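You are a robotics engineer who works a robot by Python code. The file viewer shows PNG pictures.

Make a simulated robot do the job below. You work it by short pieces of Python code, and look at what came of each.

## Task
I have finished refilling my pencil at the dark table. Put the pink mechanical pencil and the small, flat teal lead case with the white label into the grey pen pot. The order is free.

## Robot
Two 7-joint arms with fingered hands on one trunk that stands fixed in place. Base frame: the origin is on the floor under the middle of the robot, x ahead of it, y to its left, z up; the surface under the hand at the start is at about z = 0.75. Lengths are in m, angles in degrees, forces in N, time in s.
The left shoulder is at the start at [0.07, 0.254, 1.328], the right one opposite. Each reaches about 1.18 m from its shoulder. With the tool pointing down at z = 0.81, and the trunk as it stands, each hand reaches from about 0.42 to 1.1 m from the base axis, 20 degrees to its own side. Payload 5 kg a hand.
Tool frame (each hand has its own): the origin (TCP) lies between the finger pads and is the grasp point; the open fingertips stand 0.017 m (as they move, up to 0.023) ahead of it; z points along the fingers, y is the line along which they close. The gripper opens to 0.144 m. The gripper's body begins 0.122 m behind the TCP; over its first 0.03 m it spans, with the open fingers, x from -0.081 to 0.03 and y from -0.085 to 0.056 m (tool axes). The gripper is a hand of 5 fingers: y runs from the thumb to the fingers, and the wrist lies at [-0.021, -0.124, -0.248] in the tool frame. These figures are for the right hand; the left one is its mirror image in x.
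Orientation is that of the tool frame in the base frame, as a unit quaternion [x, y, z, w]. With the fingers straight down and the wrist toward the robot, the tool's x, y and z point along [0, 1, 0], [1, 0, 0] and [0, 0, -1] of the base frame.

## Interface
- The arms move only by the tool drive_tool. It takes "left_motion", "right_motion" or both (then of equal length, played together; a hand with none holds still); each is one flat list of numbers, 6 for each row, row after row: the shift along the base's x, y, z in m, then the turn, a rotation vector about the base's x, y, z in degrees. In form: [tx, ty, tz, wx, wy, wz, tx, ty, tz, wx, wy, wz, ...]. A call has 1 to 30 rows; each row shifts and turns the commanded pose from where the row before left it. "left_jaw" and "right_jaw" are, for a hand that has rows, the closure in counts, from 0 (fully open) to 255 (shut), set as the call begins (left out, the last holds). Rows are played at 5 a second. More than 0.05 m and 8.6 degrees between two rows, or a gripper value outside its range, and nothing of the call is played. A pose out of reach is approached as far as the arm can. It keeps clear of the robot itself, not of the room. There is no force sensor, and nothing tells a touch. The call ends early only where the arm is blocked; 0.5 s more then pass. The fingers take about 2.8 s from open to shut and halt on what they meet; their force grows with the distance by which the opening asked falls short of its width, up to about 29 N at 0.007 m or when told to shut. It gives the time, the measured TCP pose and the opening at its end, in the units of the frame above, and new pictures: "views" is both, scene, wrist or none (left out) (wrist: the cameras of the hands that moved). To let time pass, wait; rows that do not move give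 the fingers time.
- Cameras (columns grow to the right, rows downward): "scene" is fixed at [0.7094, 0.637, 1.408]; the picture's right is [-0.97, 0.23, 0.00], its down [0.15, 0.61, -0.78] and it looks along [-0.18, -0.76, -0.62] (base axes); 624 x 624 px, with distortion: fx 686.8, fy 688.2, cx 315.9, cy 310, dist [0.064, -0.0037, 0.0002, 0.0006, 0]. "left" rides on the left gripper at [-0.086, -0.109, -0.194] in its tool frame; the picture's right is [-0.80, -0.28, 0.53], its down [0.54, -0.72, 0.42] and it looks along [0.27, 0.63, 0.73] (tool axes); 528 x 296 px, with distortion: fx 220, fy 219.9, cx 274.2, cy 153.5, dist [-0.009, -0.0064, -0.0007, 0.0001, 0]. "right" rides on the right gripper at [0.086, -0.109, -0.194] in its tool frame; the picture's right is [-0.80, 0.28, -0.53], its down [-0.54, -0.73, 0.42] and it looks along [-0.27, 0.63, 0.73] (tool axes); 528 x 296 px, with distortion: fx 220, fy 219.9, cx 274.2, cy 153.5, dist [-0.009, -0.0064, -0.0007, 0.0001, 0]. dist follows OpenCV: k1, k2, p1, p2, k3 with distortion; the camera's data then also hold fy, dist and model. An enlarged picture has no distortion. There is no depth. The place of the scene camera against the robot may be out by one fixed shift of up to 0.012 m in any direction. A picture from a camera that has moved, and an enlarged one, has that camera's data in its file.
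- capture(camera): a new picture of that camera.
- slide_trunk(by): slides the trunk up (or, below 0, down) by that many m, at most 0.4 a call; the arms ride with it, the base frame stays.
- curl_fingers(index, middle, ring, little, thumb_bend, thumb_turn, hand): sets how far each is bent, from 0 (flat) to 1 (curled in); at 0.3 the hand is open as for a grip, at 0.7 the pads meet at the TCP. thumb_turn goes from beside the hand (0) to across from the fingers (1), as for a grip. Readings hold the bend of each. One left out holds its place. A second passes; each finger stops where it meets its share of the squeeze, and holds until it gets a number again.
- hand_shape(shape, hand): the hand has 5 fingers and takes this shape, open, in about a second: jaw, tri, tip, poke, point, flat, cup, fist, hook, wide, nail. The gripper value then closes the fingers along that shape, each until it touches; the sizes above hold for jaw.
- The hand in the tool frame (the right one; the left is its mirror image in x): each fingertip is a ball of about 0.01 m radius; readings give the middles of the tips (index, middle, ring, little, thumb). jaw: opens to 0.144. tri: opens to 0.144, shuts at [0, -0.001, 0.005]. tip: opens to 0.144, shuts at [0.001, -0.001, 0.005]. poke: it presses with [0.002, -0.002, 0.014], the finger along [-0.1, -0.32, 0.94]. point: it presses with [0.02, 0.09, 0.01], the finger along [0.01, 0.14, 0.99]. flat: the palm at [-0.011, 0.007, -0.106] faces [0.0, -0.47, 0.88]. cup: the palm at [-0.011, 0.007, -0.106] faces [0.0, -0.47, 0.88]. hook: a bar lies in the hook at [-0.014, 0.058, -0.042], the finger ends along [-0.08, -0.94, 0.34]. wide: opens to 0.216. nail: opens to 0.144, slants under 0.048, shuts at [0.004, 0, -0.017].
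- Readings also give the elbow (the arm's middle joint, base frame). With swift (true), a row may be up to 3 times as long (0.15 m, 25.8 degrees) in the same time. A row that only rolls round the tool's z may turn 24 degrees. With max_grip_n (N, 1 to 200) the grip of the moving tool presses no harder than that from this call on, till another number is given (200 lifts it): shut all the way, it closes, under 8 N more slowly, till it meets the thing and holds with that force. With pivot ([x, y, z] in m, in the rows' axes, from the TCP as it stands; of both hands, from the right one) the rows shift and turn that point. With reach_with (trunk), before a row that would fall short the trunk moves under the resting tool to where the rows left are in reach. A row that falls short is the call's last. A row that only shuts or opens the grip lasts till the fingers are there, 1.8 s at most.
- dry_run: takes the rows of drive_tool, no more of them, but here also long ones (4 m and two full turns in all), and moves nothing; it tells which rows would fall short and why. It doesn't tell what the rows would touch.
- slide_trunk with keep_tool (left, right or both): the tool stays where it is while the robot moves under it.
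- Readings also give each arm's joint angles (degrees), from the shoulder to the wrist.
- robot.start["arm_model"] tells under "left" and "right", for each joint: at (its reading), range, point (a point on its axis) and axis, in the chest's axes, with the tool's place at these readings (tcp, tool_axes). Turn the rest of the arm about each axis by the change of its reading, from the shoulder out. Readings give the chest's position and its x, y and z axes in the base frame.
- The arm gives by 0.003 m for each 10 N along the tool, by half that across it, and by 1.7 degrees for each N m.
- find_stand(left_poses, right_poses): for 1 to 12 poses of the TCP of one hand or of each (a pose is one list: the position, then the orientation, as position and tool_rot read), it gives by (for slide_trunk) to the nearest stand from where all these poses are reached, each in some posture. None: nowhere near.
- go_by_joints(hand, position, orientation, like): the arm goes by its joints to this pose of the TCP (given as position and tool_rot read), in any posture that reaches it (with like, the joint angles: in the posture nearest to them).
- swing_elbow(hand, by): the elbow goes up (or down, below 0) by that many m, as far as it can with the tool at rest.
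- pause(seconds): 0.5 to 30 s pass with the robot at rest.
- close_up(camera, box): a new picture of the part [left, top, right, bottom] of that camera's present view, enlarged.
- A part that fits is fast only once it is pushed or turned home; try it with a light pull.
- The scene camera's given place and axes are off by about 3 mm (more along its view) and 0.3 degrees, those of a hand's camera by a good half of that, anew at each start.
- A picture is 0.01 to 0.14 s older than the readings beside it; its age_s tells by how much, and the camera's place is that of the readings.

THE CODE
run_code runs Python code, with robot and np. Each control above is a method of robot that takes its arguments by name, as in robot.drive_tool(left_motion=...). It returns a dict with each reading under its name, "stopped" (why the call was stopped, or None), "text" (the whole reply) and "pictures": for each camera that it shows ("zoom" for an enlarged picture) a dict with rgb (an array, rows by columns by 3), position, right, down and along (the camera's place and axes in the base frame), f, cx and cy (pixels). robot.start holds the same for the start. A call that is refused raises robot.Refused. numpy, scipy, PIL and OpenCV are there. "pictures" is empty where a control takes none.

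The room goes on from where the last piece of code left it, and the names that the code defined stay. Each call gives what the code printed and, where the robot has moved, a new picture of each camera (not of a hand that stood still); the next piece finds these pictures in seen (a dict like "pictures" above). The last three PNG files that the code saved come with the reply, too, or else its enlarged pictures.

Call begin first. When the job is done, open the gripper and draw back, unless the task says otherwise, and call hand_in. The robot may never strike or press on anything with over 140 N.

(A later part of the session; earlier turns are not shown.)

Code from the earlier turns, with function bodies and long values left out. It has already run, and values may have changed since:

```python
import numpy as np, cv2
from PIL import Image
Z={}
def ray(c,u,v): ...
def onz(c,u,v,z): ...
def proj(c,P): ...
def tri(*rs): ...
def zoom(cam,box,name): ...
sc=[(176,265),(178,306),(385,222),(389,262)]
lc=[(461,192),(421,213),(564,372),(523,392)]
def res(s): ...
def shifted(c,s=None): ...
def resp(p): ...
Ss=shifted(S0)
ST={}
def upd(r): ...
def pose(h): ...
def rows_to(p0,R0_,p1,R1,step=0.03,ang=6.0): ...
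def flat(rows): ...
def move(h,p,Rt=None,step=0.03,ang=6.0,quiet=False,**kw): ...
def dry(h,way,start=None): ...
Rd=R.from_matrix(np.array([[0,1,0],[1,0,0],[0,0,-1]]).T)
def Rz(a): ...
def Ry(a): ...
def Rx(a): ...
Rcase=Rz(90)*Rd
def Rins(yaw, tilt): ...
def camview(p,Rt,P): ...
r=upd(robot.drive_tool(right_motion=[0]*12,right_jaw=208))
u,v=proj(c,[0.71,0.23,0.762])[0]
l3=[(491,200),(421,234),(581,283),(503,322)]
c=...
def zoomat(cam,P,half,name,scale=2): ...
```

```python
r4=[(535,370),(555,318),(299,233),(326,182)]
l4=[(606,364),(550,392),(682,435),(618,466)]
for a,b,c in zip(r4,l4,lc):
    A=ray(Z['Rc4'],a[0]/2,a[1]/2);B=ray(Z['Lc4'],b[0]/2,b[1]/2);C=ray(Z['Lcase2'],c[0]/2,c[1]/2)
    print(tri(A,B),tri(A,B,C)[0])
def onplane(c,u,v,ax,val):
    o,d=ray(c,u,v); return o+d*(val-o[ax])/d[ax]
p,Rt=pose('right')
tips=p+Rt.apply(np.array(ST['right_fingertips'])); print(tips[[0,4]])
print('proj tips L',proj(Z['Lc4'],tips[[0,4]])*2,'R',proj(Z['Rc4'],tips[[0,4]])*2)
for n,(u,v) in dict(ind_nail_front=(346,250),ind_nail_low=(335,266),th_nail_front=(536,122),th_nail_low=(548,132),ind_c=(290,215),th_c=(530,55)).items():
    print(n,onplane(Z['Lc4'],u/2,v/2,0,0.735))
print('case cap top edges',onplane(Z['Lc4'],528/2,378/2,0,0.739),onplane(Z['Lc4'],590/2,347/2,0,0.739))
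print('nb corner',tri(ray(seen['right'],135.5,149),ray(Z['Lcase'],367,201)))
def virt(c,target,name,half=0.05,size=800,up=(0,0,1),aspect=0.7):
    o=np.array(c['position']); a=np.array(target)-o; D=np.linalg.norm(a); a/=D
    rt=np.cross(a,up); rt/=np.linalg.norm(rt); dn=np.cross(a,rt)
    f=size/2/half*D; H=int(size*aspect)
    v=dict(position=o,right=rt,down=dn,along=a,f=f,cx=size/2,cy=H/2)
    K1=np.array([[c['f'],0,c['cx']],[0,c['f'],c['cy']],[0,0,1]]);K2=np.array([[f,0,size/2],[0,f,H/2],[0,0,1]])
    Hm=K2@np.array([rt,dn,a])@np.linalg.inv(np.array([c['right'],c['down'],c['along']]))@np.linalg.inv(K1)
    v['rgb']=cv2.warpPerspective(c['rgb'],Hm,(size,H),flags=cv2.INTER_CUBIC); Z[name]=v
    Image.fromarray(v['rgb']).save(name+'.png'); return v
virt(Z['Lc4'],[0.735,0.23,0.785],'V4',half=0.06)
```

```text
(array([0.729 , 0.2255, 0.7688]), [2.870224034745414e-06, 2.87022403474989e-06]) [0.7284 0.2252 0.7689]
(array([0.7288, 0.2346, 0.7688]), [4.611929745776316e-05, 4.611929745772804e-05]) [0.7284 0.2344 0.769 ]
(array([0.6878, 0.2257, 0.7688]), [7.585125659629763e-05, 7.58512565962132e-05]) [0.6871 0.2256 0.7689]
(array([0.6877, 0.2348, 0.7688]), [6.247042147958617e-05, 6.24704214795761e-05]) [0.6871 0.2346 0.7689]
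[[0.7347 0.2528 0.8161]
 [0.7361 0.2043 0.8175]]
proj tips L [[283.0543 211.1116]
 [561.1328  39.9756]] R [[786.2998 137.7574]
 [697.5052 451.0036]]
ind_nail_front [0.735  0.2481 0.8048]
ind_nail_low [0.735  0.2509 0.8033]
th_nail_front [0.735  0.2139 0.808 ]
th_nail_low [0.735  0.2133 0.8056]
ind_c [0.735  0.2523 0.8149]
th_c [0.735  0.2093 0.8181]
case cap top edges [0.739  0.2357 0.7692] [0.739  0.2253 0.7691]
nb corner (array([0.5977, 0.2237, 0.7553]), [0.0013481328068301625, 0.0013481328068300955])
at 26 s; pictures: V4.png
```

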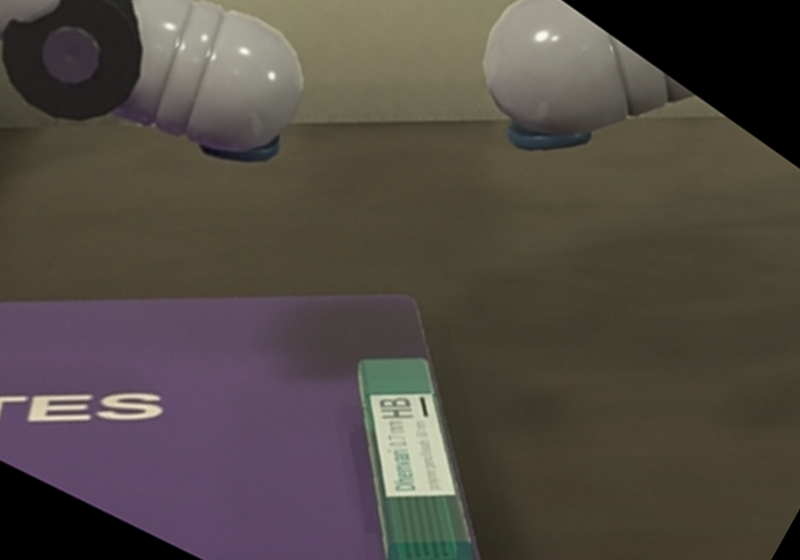

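```python
r=upd(robot.drive_tool(right_motion=[0]*12,right_jaw=217,max_grip_n=5)); print(r['right_grip_width'],r['right_fingertips'])
move('right',[0.739,0.2288,0.775],Rcase,step=0.01)
move('right',[0.739,0.2288,0.765],Rcase,step=0.004)
def side(P,name,half=0.04,hp=45):
    z=zoomat('left',P,hp,'tmp'); 
    import os; os.remove('tmp.png')
    return virt(z,P,name,half=half)
side([0.735,0.23,0.77],'V5')
zoomat('right',[0.73,0.23,0.77],60,'Rc5')
print(ST['right_fingertips'])
```

```text
0.022 [[0.0037, 0.0212, -0.0152], [-0.0129, -0.0062, -0.0687], [-0.0344, -0.01, -0.0786], [-0.0523, -0.0112, -0.0881], [0.0029, -0.0214, -0.0171]]
right at [0.74   0.2293 0.7744] err [ 0.001   0.0005 -0.0006] rot err [ 0.3  0.2 -0.2] w 0.0218 q [55.5, -1.0, -67.7, 55.3, 76.1, -58.9, -47.5] elbow [0.4632, -0.212, 1.0724]
right at [0.7394 0.2301 0.7662] err [0.0004 0.0013 0.0012] rot err [-0.5  0.   0.3] w 0.0218 q [55.3, -1.4, -68.0, 54.4, 75.7, -58.9, -48.3] elbow [0.4599, -0.2102, 1.0725]
[[0.0037, 0.0212, -0.0152], [-0.0132, -0.0059, -0.0676], [-0.0346, -0.01, -0.0781], [-0.0523, -0.0112, -0.0881], [0.0029, -0.0214, -0.0171]]
at 29 s; pictures: scene, right, V5.png, Rc5.png
```

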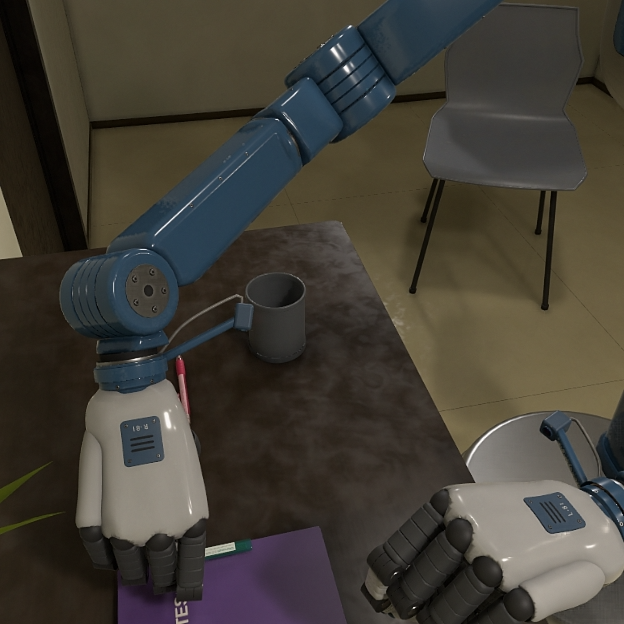

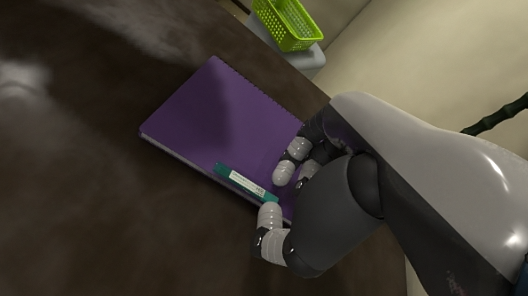

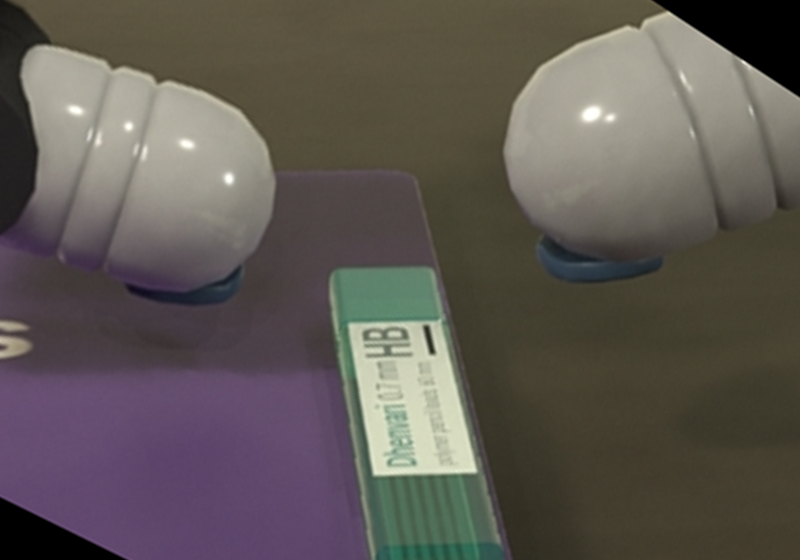

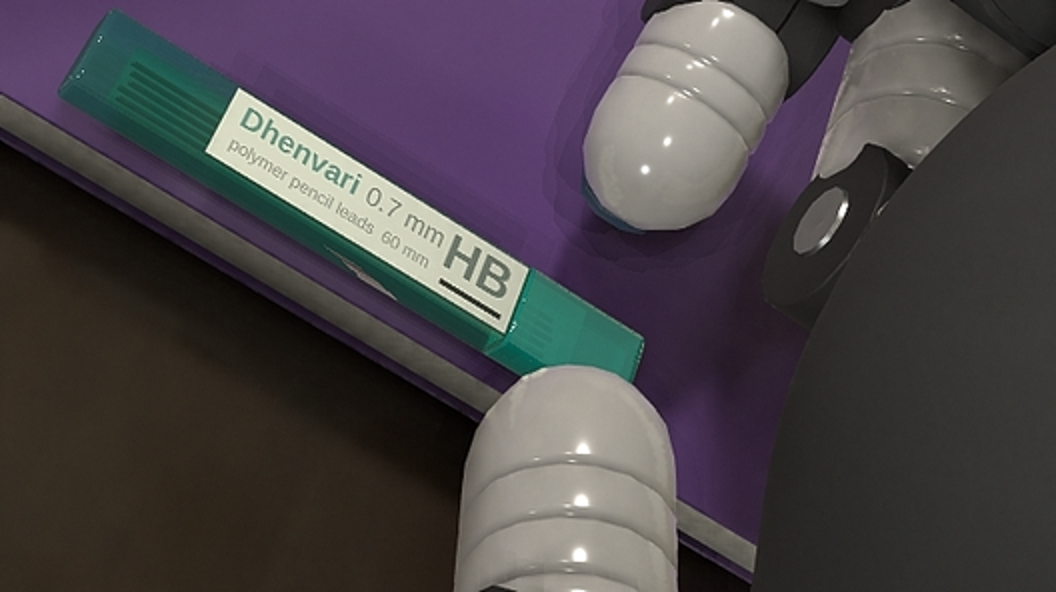

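```python
def rel(h,d,w=(0,0,0),n=1,**kw):
    r=upd(robot.drive_tool(**{h+'_motion':flat([list(np.array(d,float)/n)+list(np.array(w,float)/n)]*n)},**kw))
    p,Rt=pose(h); ft=np.array(ST[h+'_fingertips'])
    print(p,'w',ST[h+'_grip_width'],'tips',ft[0],ft[4],'z',(p+Rt.apply(ft))[[0,4],2],r['stopped']); return r
for i in range(3): rel('right',[0,0,-0.0017])
side([0.735,0.23,0.77],'V6')
zoomat('right',[0.73,0.23,0.77],60,'Rc6')
```

```text
[0.7392 0.2291 0.765 ] w 0.0218 tips [ 0.0037  0.0212 -0.0152] [ 0.0029 -0.0214 -0.0171] z [0.78   0.7823] None
[0.7385 0.2278 0.7636] w 0.0218 tips [ 0.0037  0.0212 -0.0152] [ 0.0029 -0.0214 -0.0171] z [0.7786 0.7809] None
[0.7388 0.2287 0.7619] w 0.0218 tips [ 0.0037  0.0212 -0.0152] [ 0.0029 -0.0214 -0.0171] z [0.7769 0.7792] None
at 31 s; pictures: scene, right, V6.png, Rc6.png
```

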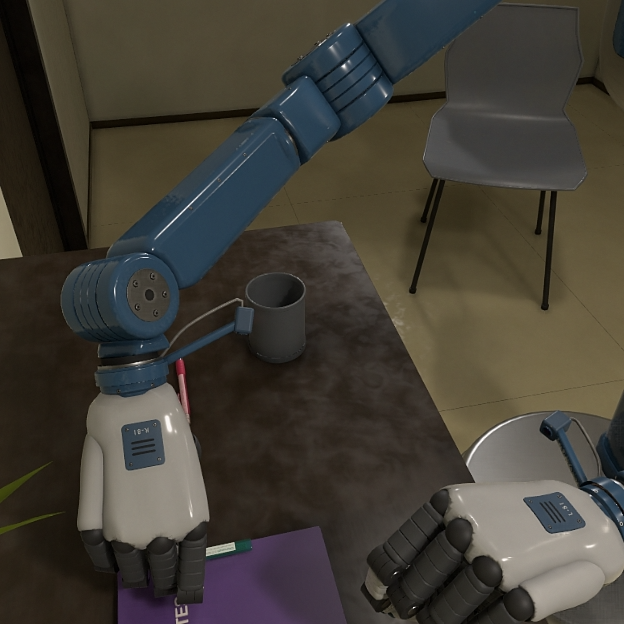

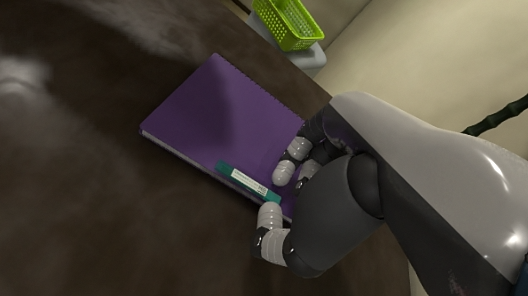

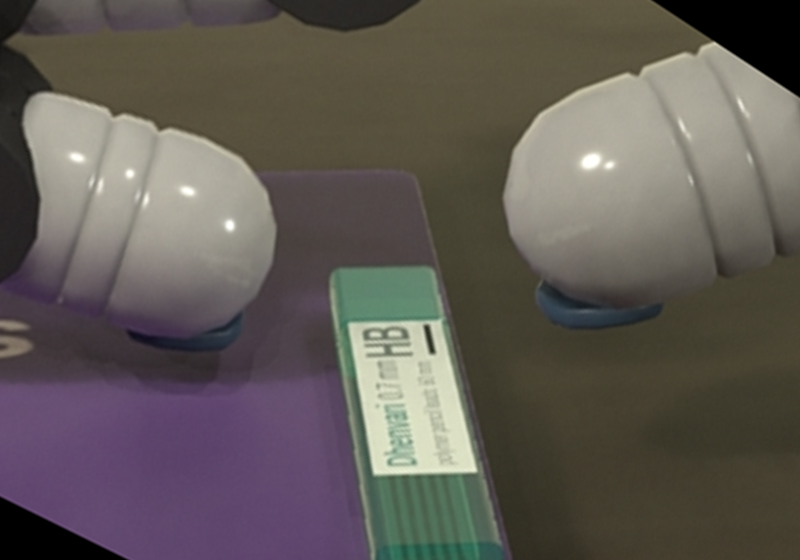

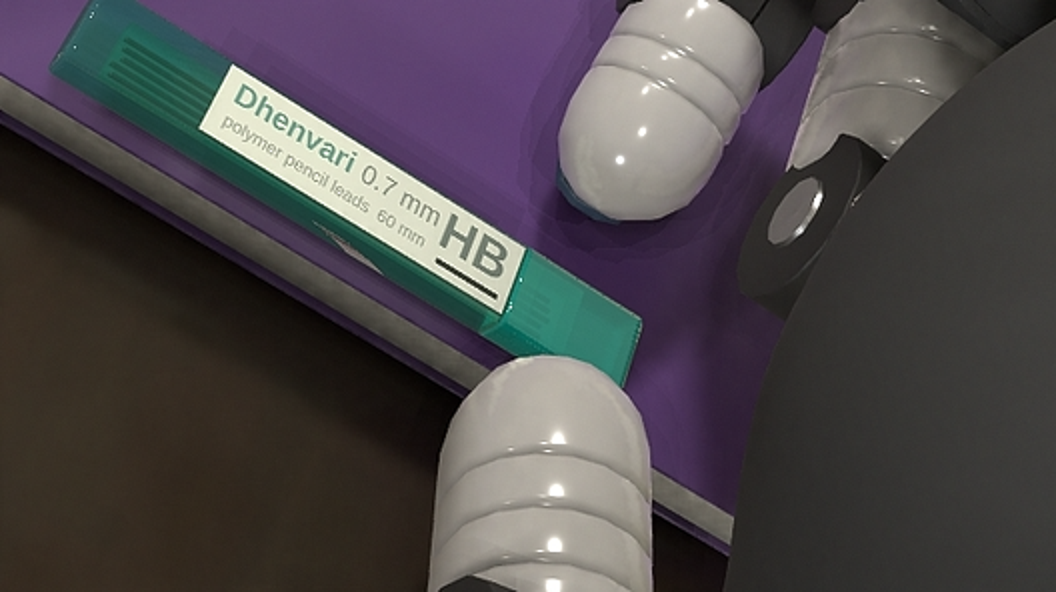

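```python
def nails(v):
    im=v['rgb'].astype(int); m=((im[...,2]-im[...,0]>14)&(im[...,2]>=im[...,1])&(im[...,1]>im[...,0])).astype(np.uint8)
    m=cv2.morphologyEx(m,cv2.MORPH_OPEN,np.ones((3,3),np.uint8))
    n,l,s,c=cv2.connectedComponentsWithStats(m)
    return [(tuple(int(a) for a in s[i]),c[i].round(1)) for i in range(1,n) if s[i][4]>200]
print(nails(Z['V5']));print(nails(Z['V6']))
for i in range(2):
    rel('right',[0,0,-0.0012]); print(nails(side([0.735,0.23,0.77],'V7')))
zoomat('right',[0.73,0.23,0.77],60,'Rc7')
```

```text
[((539, 248, 100, 31, 1588), array([582.9, 266.9])), ((159, 273, 80, 30, 910), array([207.1, 292.7]))]
[((539, 292, 97, 34, 1524), array([579.4, 313. ])), ((160, 317, 81, 32, 933), array([209.9, 337.9]))]
[0.7384 0.2306 0.7606] w 0.0218 tips [ 0.0037  0.0212 -0.0152] [ 0.0029 -0.0214 -0.0171] z [0.7756 0.7779] None
[((537, 297, 95, 34, 1425), array([576.7, 318.5])), ((159, 324, 78, 29, 775), array([207.1, 343.5]))]
[0.7386 0.2291 0.7589] w 0.0218 tips [ 0.0037  0.0212 -0.0152] [ 0.0029 -0.0214 -0.0171] z [0.7739 0.7762] None
[((544, 314, 98, 35, 1591), array([585. , 335.7]))]
at 32 s; pictures: scene, V7.png, Rc7.png
```

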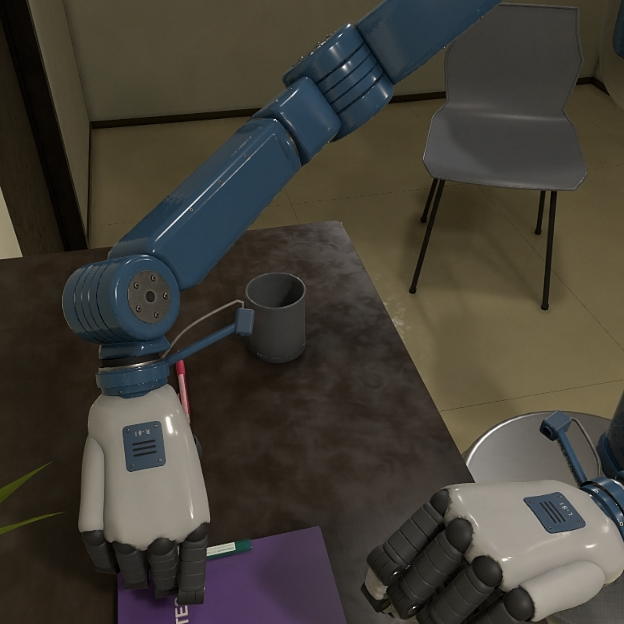

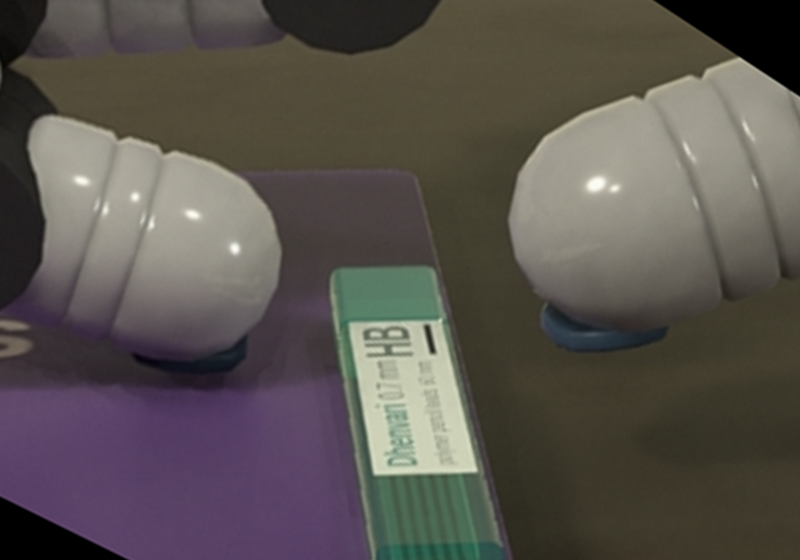

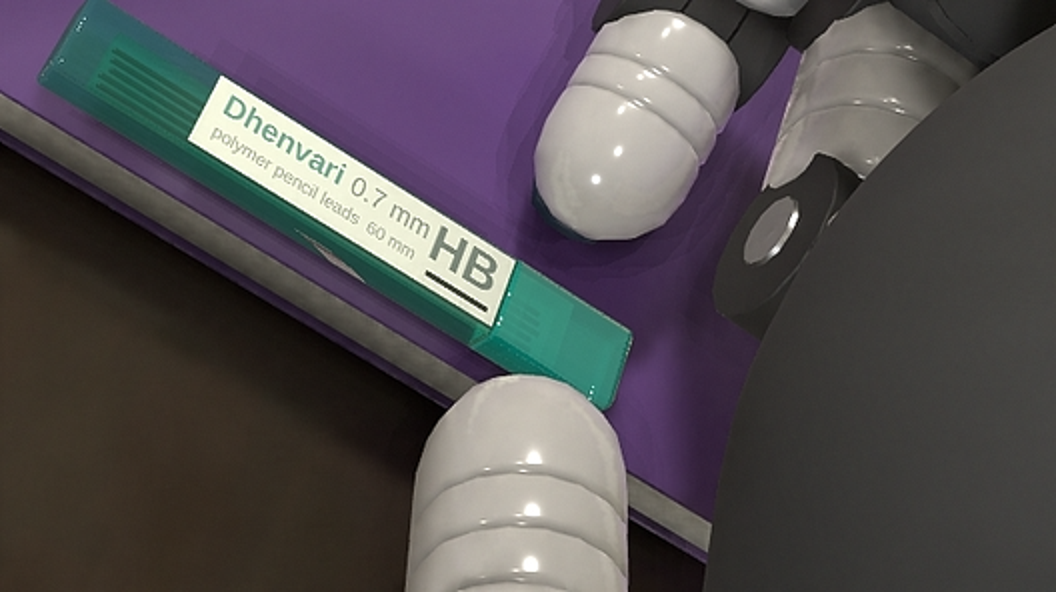

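```python
def ortho(c,x0,x1,y0,y1,z,res=0.0002):
    X,Y=np.meshgrid(np.arange(x0,x1,res),np.arange(y0,y1,res)); P=np.c_[X.ravel(),Y.ravel(),np.full(X.size,z)]
    uv=proj(c,P).astype(np.float32).reshape(X.shape+(2,))
    return cv2.remap(c['rgb'],uv[...,0],uv[...,1],cv2.INTER_LINEAR)
for A,B in (('Rc4','Lc4'),('Lcase2','Lc3')):
    out=[]
    for z in np.arange(0.758,0.767,0.0005):
        a=ortho(Z[A],0.735,0.765,0.268,0.285,z)[...,1].astype(float);b=ortho(Z[B],0.735,0.765,0.268,0.285,z)[...,1].astype(float)
        out.append((round(z,4),round(np.corrcoef(a.ravel(),b.ravel())[0,1],2)))
    print(A,B,sorted(out,key=lambda t:-t[1])[:4])
v=Z['V7']
print('index nail low',onplane(v,200,373,0,0.732),'thumb nail low',onplane(v,590,351,0,0.733))
print('cap bottom',onplane(Z['Rc7'],470/2,342/2,0,0.729),onplane(Z['Rc7'],490/2,325/2,0,0.729))
rel('right',[0,0,-0.001]); print(nails(side([0.735,0.23,0.77],'V8')))
```

```text
Rc4 Lc4 [(np.float64(0.762), np.float64(0.74)), (np.float64(0.7625), np.float64(0.47)), (np.float64(0.764), np.float64(0.33)), (np.float64(0.76), np.float64(0.26))]
Lcase2 Lc3 [(np.float64(0.762), np.float64(0.92)), (np.float64(0.7625), np.float64(0.62)), (np.float64(0.764), np.float64(0.45)), (np.float64(0.7615), np.float64(0.39))]
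index nail low [0.732  0.2502 0.7617] thumb nail low [0.733  0.211  0.7627]
cap bottom [0.729  0.226  0.7607] [0.729  0.2271 0.7647]
[0.7386 0.2284 0.7575] w 0.0218 tips [ 0.0037  0.0212 -0.0152] [ 0.0029 -0.0214 -0.0171] z [0.7725 0.7748] None
[((541, 323, 95, 34, 1389), array([580.1, 344. ]))]
at 32 s; pictures: scene, V8.png
```

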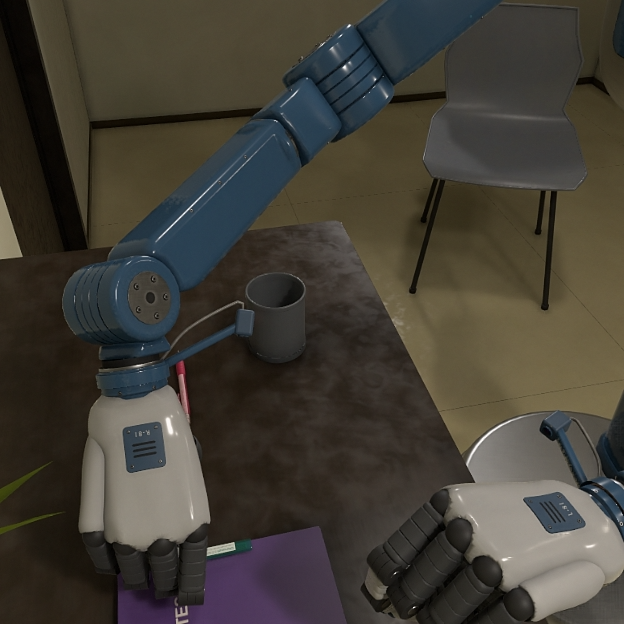

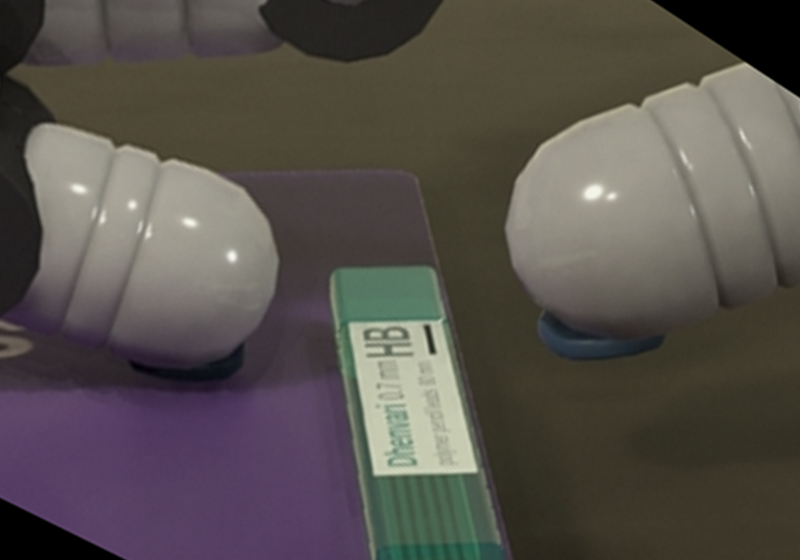

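```python
rel('right',[0,0.0003,-0.0008]); print(nails(side([0.735,0.23,0.77],'V9')))
rel('right',[0,0,0],n=4,right_jaw=255,max_grip_n=5)
side([0.735,0.23,0.77],'V10')
zoomat('right',[0.72,0.23,0.77],60,'Rc10')
```

```text
[0.7385 0.2289 0.7573] w 0.0223 tips [ 0.0038  0.0208 -0.0156] [ 0.0029 -0.0214 -0.0171] z [0.7727 0.7746] None
[((536, 325, 95, 37, 1666), array([576.8, 347.5]))]
[0.7385 0.2304 0.7586] w 0.0039 tips [ 0.0052  0.0107 -0.0147] [ 0.0026 -0.0152 -0.0177] z [0.7732 0.7764] None
at 35 s; pictures: scene, right, V9.png, V10.png, Rc10.png
```

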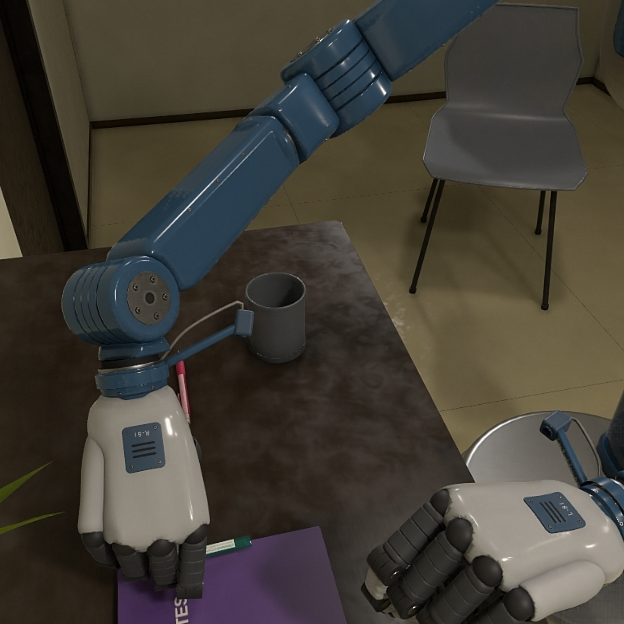

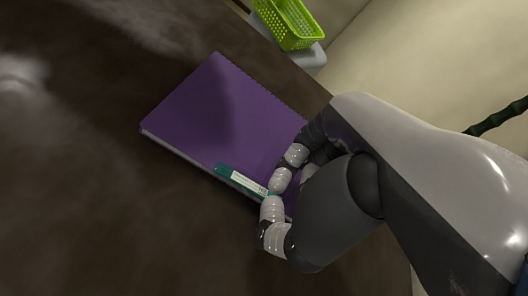

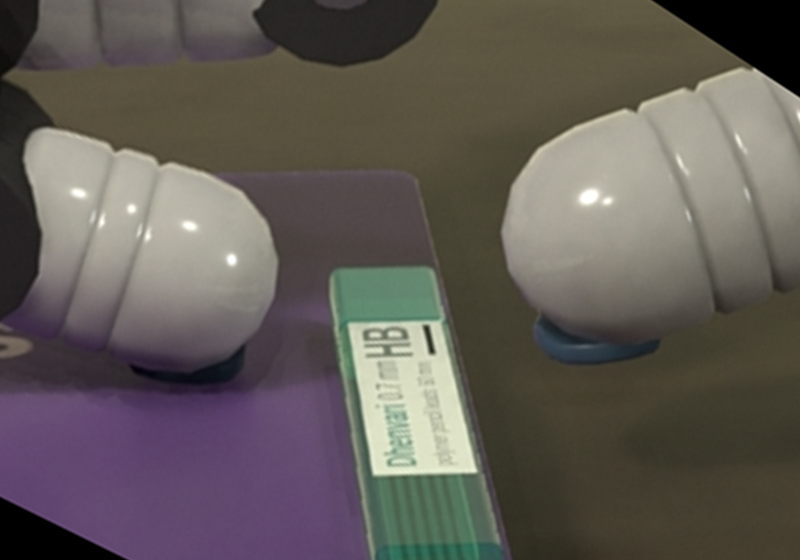

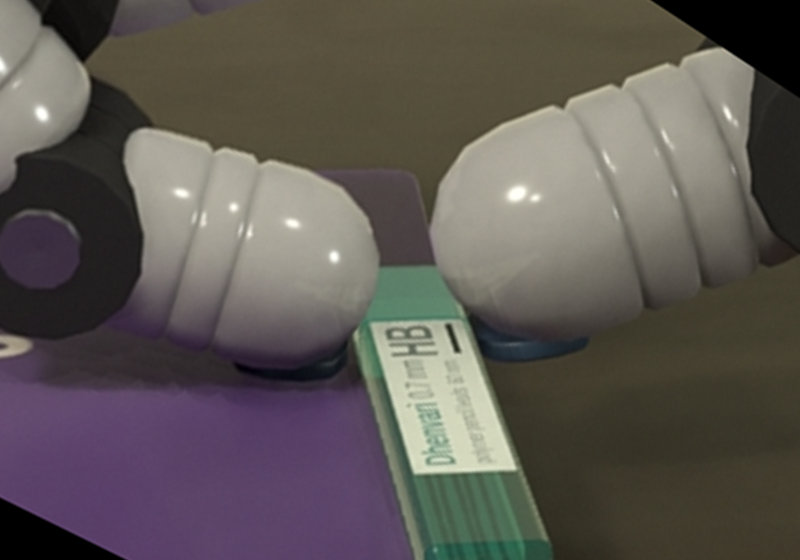

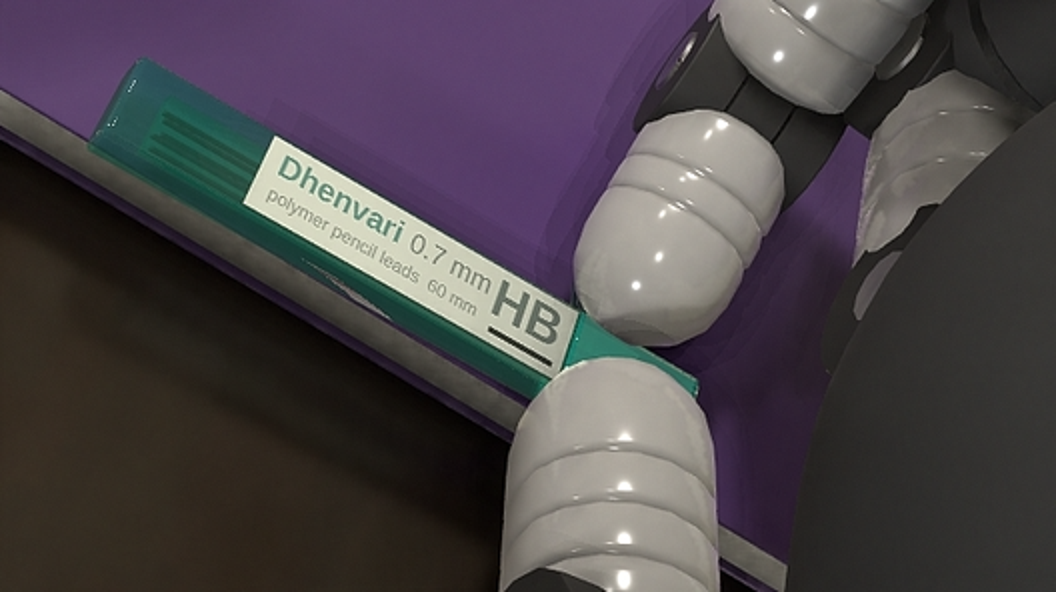

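```python
rel('right',[0,0,0],n=2)
rel('right',[0,0,0.012],n=3)
side([0.72,0.23,0.775],'V11',half=0.05,hp=55)
zoomat('right',[0.72,0.23,0.78],60,'Rc11')
```

```text
[0.7385 0.2304 0.7586] w 0.0039 tips [ 0.0052  0.0107 -0.0147] [ 0.0026 -0.0152 -0.0177] z [0.7732 0.7764] None
[0.7378 0.2293 0.7687] w 0.0034 tips [ 0.0052  0.0107 -0.0147] [ 0.0026 -0.0152 -0.0177] z [0.7833 0.7865] None
at 36 s; pictures: scene, right, V11.png, Rc11.png
```

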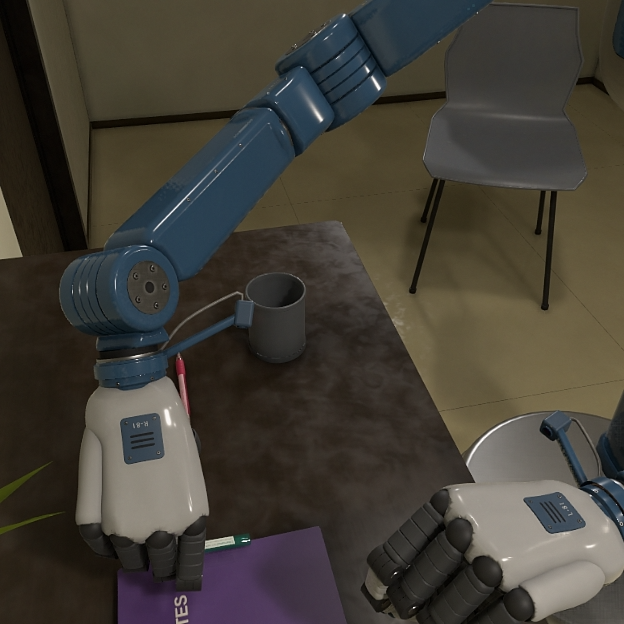

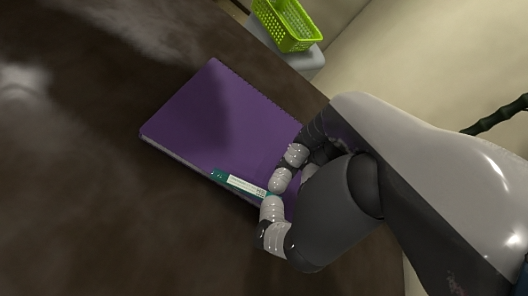

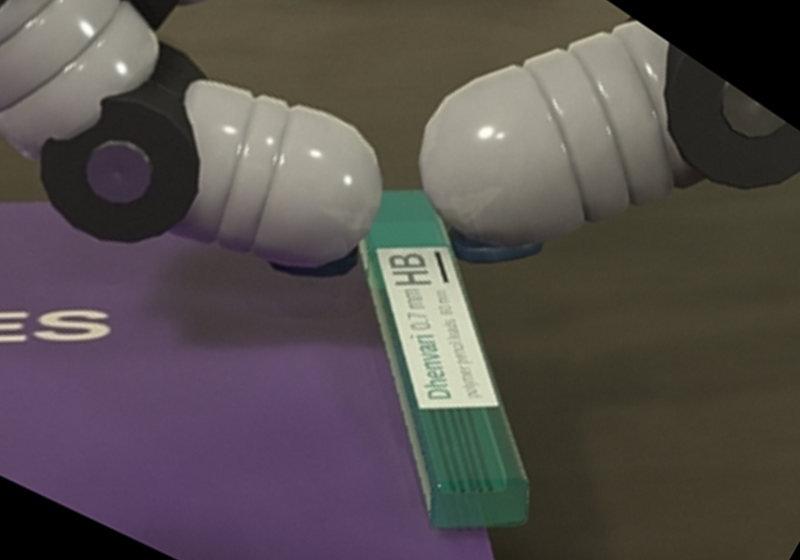

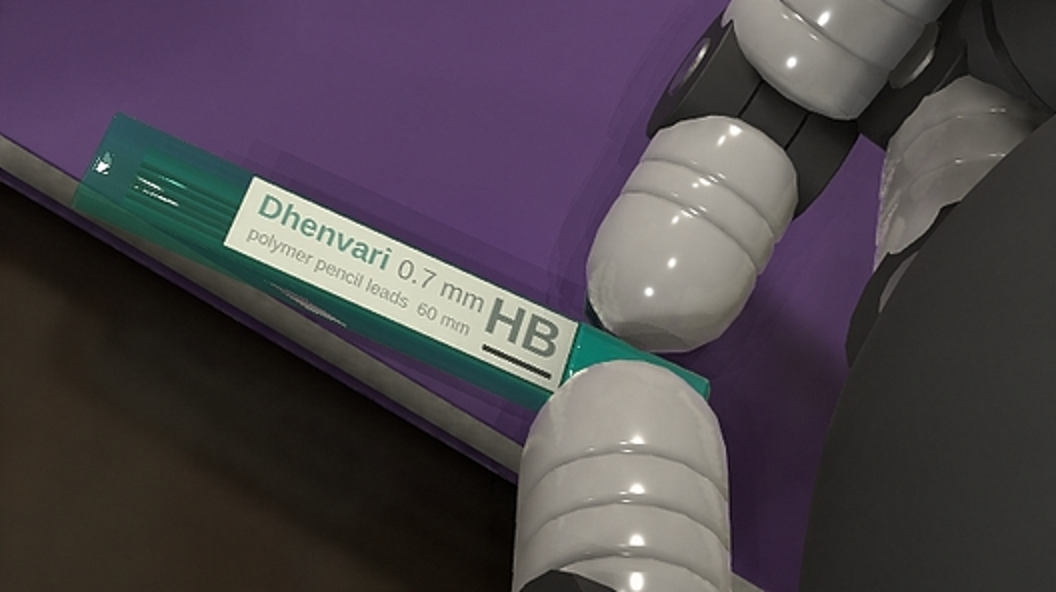

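```python
rel('right',[0,0.004,0.008],n=2)
side([0.72,0.23,0.78],'V12',half=0.06,hp=60)
zoomat('right',[0.72,0.23,0.78],60,'Rc12')
zoomat('scene',[0.71,0.23,0.775],55,'S12')
```

```text
[0.7381 0.2333 0.7768] w 0.0034 tips [ 0.0052  0.0107 -0.0147] [ 0.0026 -0.0152 -0.0177] z [0.7914 0.7946] None
at 37 s; pictures: scene, right, V12.png, Rc12.png, S12.png
```

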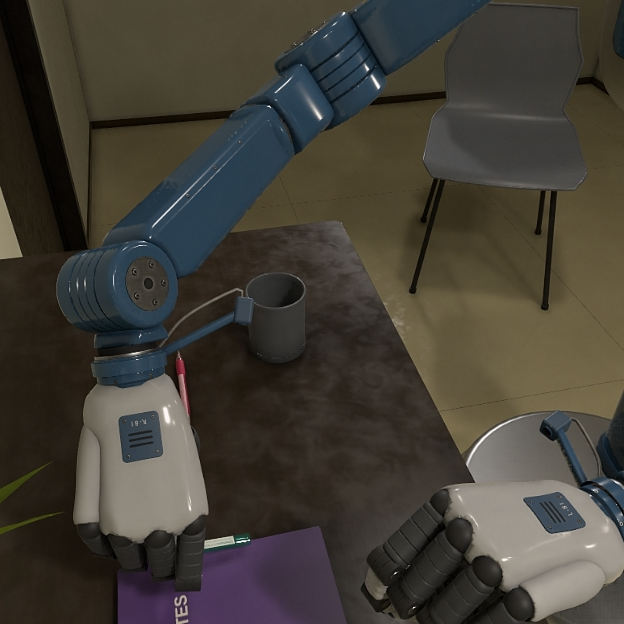

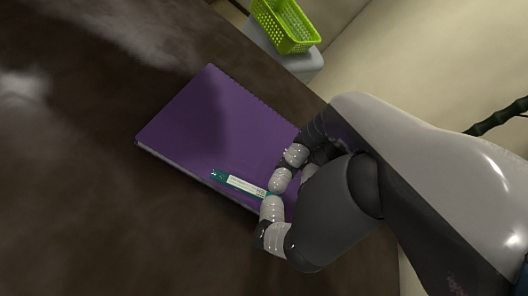

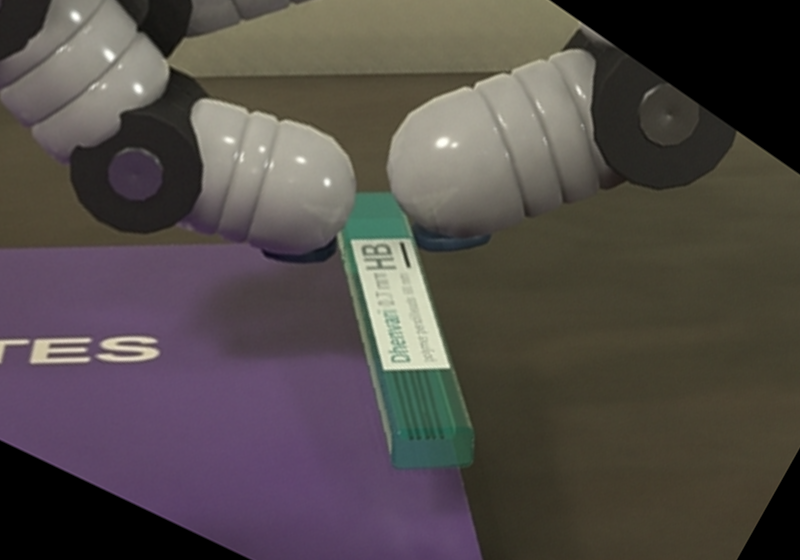

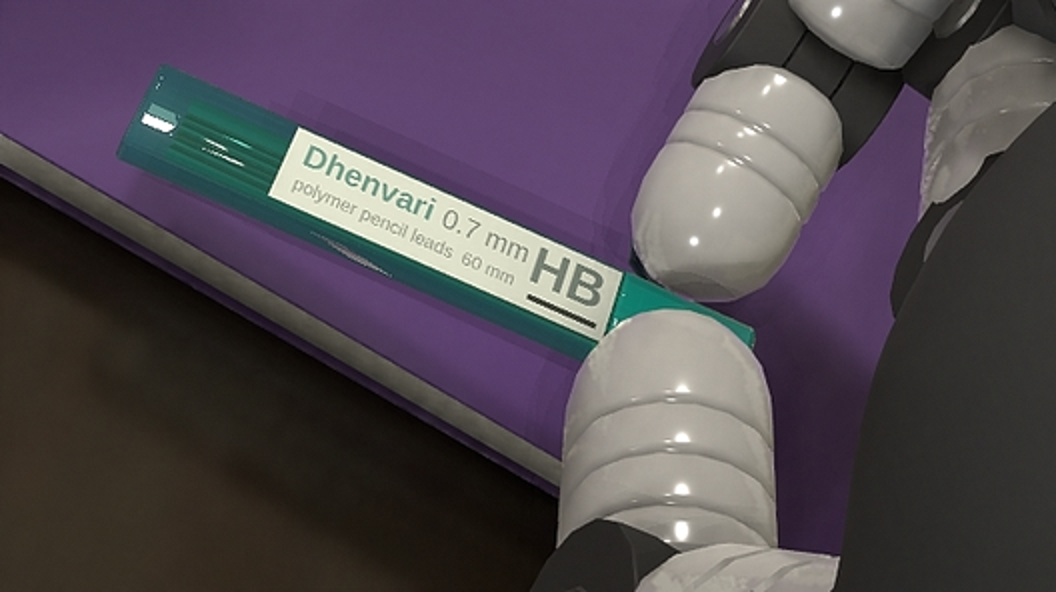

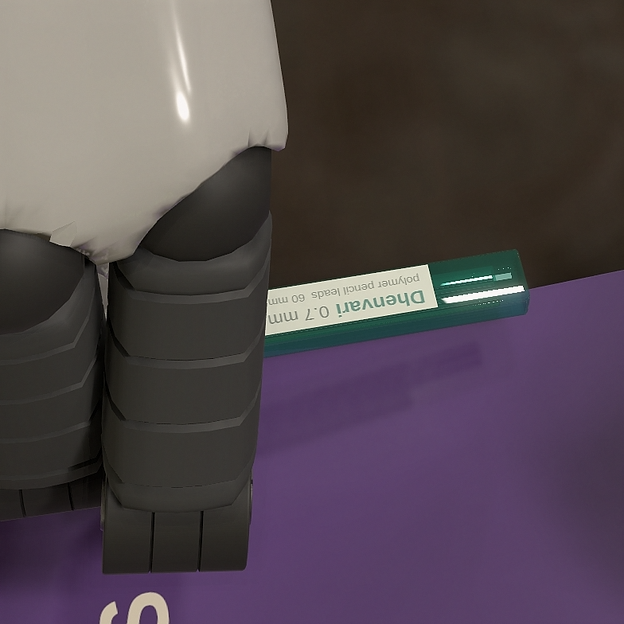

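```python
p,Rt=pose('right')
pts=[]
for a,b in zip([(602,340),(622,272),(268,194),(298,127)],[(404,240),(351,239),(450,369),(384,371)]):
    q,e=tri(ray(Z['Rc12'],a[0]/2,a[1]/2),ray(Z['V12'],*b)); pts.append(Rt.inv().apply(q-p)); print(q,e,pts[-1])
pts=np.array(pts); axc=(pts[2]+pts[3]-pts[0]-pts[1]); axc/=np.linalg.norm(axc); print('axis',axc)
BOX=[195,150,305,212]
def lab(name=None):
    z=robot.close_up(camera='right',box=BOX)['pictures']['zoom']; im=z['rgb'].astype(int)
    m=((im[...,1]-im[...,0]>25)&(im[...,1]>=im[...,2]-15)).astype(np.uint8)
    ys,xs=np.nonzero(m[:,:150]); 
    if name: Image.fromarray(z['rgb']).save(name+'.png')
    return (round(xs.mean(),1),round(ys.mean(),1),len(xs)) if len(xs) else None
print(lab('a'))
upd(robot.pause(seconds=4)); print(lab('b'),ST['right_grip_width'])
```

```text
[0.7293 0.2285 0.7833] [0.0002525511296752762, 0.00025255112967527546] [ 0.0088 -0.0048 -0.0065]
[0.7283 0.2368 0.7841] [5.0369835738075504e-05, 5.036983573803733e-05] [ 0.0098  0.0035 -0.0073]
[0.6881 0.2254 0.7772] [8.153542023772053e-06, 8.153542023709447e-06] [ 0.0501 -0.0076 -0.0004]
[0.6875 0.2345 0.7773] [6.29089872437145e-05, 6.290898724359852e-05] [ 0.0506  0.0015 -0.0006]
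axis [ 0.9865 -0.0577  0.1535]
(np.float64(115.5), np.float64(123.3), 4000)
(np.float64(111.2), np.float64(139.6), 4135) 0.0029
at 41 s; pictures: scene, a.png, b.png
```

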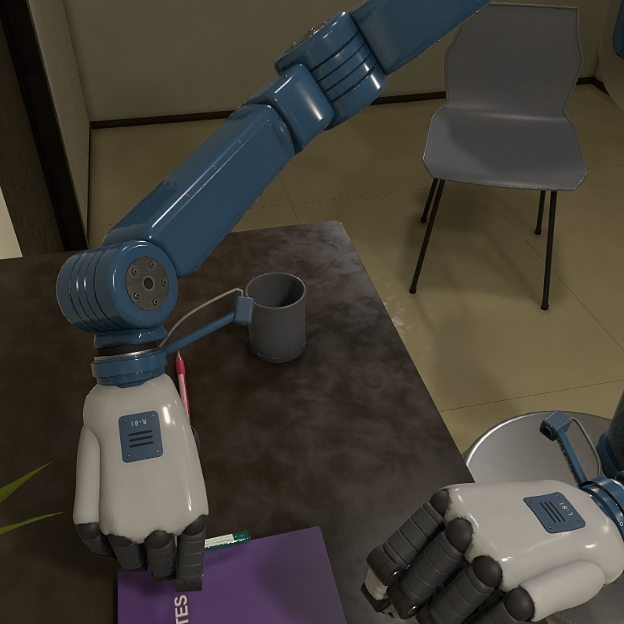

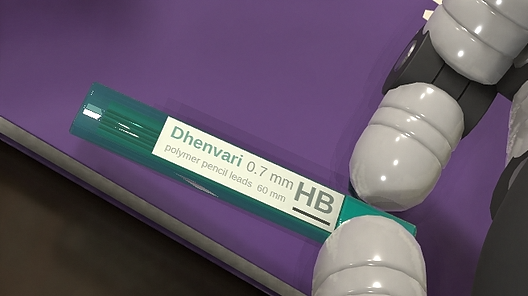

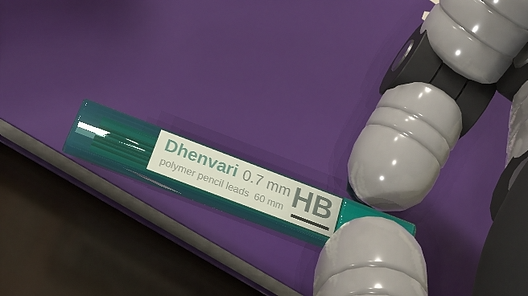

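```python
rel('right',[0,0.002,-0.011],n=2); print(lab('a'))
p,Rt=pose('right')
dry('right',[(p,Rz(-45)*Rt),(p,Rz(-90)*Rt),([p[0],0.202,p[2]],Rz(-90)*Rt),([p[0],0.202,0.755],Rz(-90)*Rt)])
side([0.72,0.23,0.775],'V13',half=0.06,hp=60)
```

```text
[0.7387 0.2349 0.7673] w 0.0029 tips [ 0.0052  0.0107 -0.0147] [ 0.0027 -0.0155 -0.0168] z [0.7819 0.7842] None
(np.float64(113.2), np.float64(130.4), 4244)
every row is in reach
right fingertips at the last pose, as now bent (base frame): [[0.749, 0.208, 0.769], [0.734, 0.191, 0.835], [0.731, 0.168, 0.845], [0.729, 0.151, 0.852], [0.723, 0.206, 0.771]]
at 42 s; pictures: scene, right, a.png, V13.png
```

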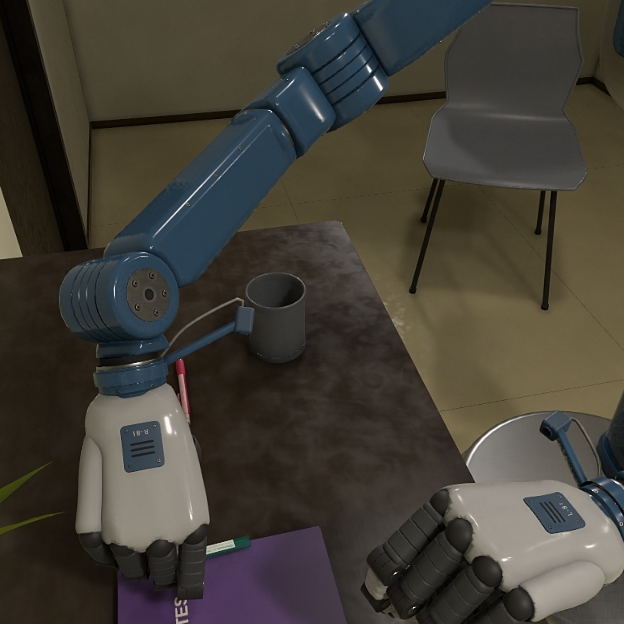

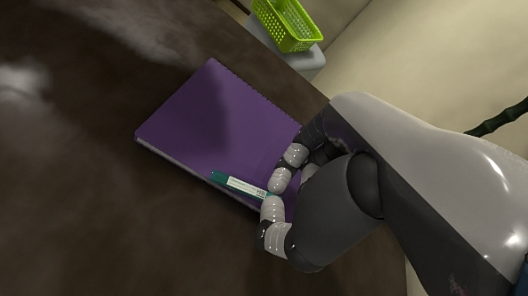

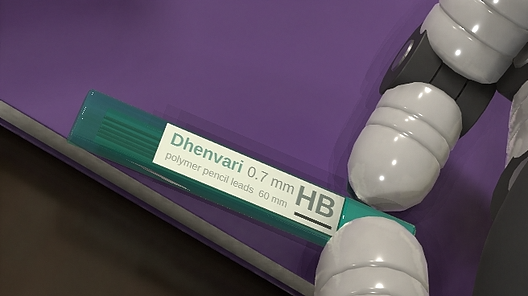

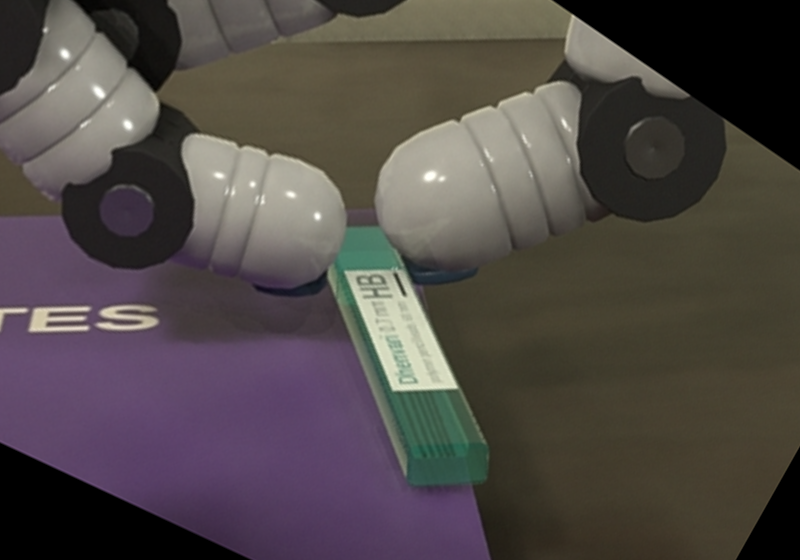

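```python
rel('right',[0,0,0.001],w=[0,0,-90],n=8); print(lab('a'))
zoomat('scene',[0.738,0.25,0.77],60,'S14')
```

```text
[0.7384 0.2348 0.7677] w 0.0029 tips [ 0.0052  0.0107 -0.0147] [ 0.0027 -0.0155 -0.0168] z [0.7824 0.7845] None
(np.float64(113.5), np.float64(130.3), 4147)
at 44 s; pictures: scene, right, a.png, S14.png
```

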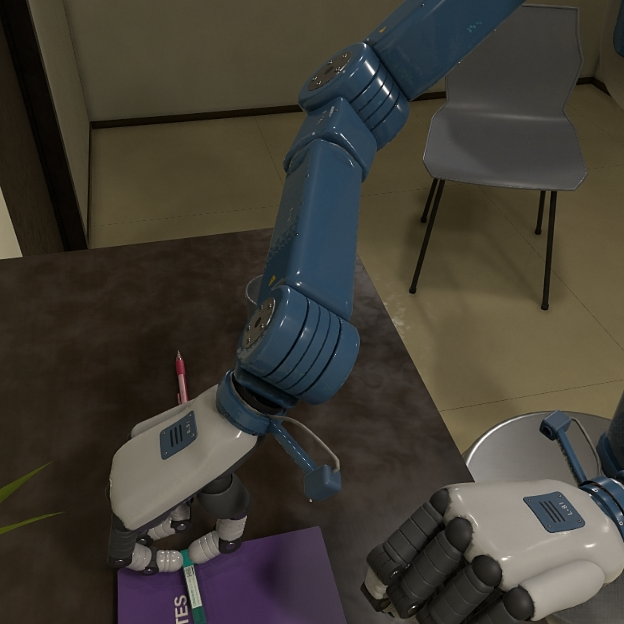

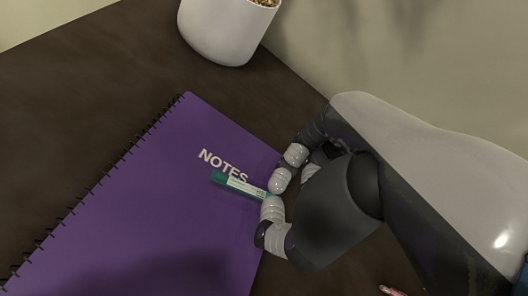

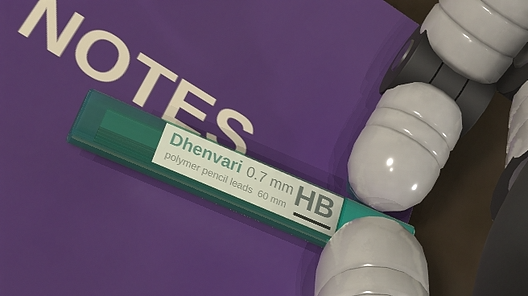

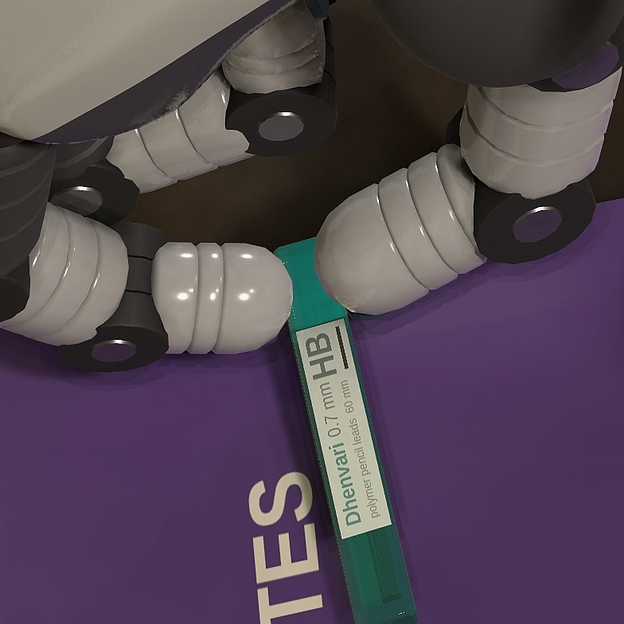

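```python
rel('right',[0,-0.031,0],n=5)
rel('right',[0,0,-0.0065],n=2); print(lab('a'))
zoomat('scene',[0.738,0.23,0.77],60,'S15')
side([0.738,0.235,0.77],'V15',half=0.07,hp=65)
```

```text
[0.7385 0.2031 0.7674] w 0.0029 tips [ 0.0052  0.0107 -0.0147] [ 0.0027 -0.0155 -0.0168] z [0.7821 0.7842] None
[0.7374 0.2051 0.759 ] w 0.0028 tips [ 0.0052  0.0107 -0.0147] [ 0.0026 -0.0149 -0.0169] z [0.7736 0.776 ] None
(np.float64(118.6), np.float64(114.7), 3700)
at 47 s; pictures: scene, right, a.png, S15.png, V15.png
```

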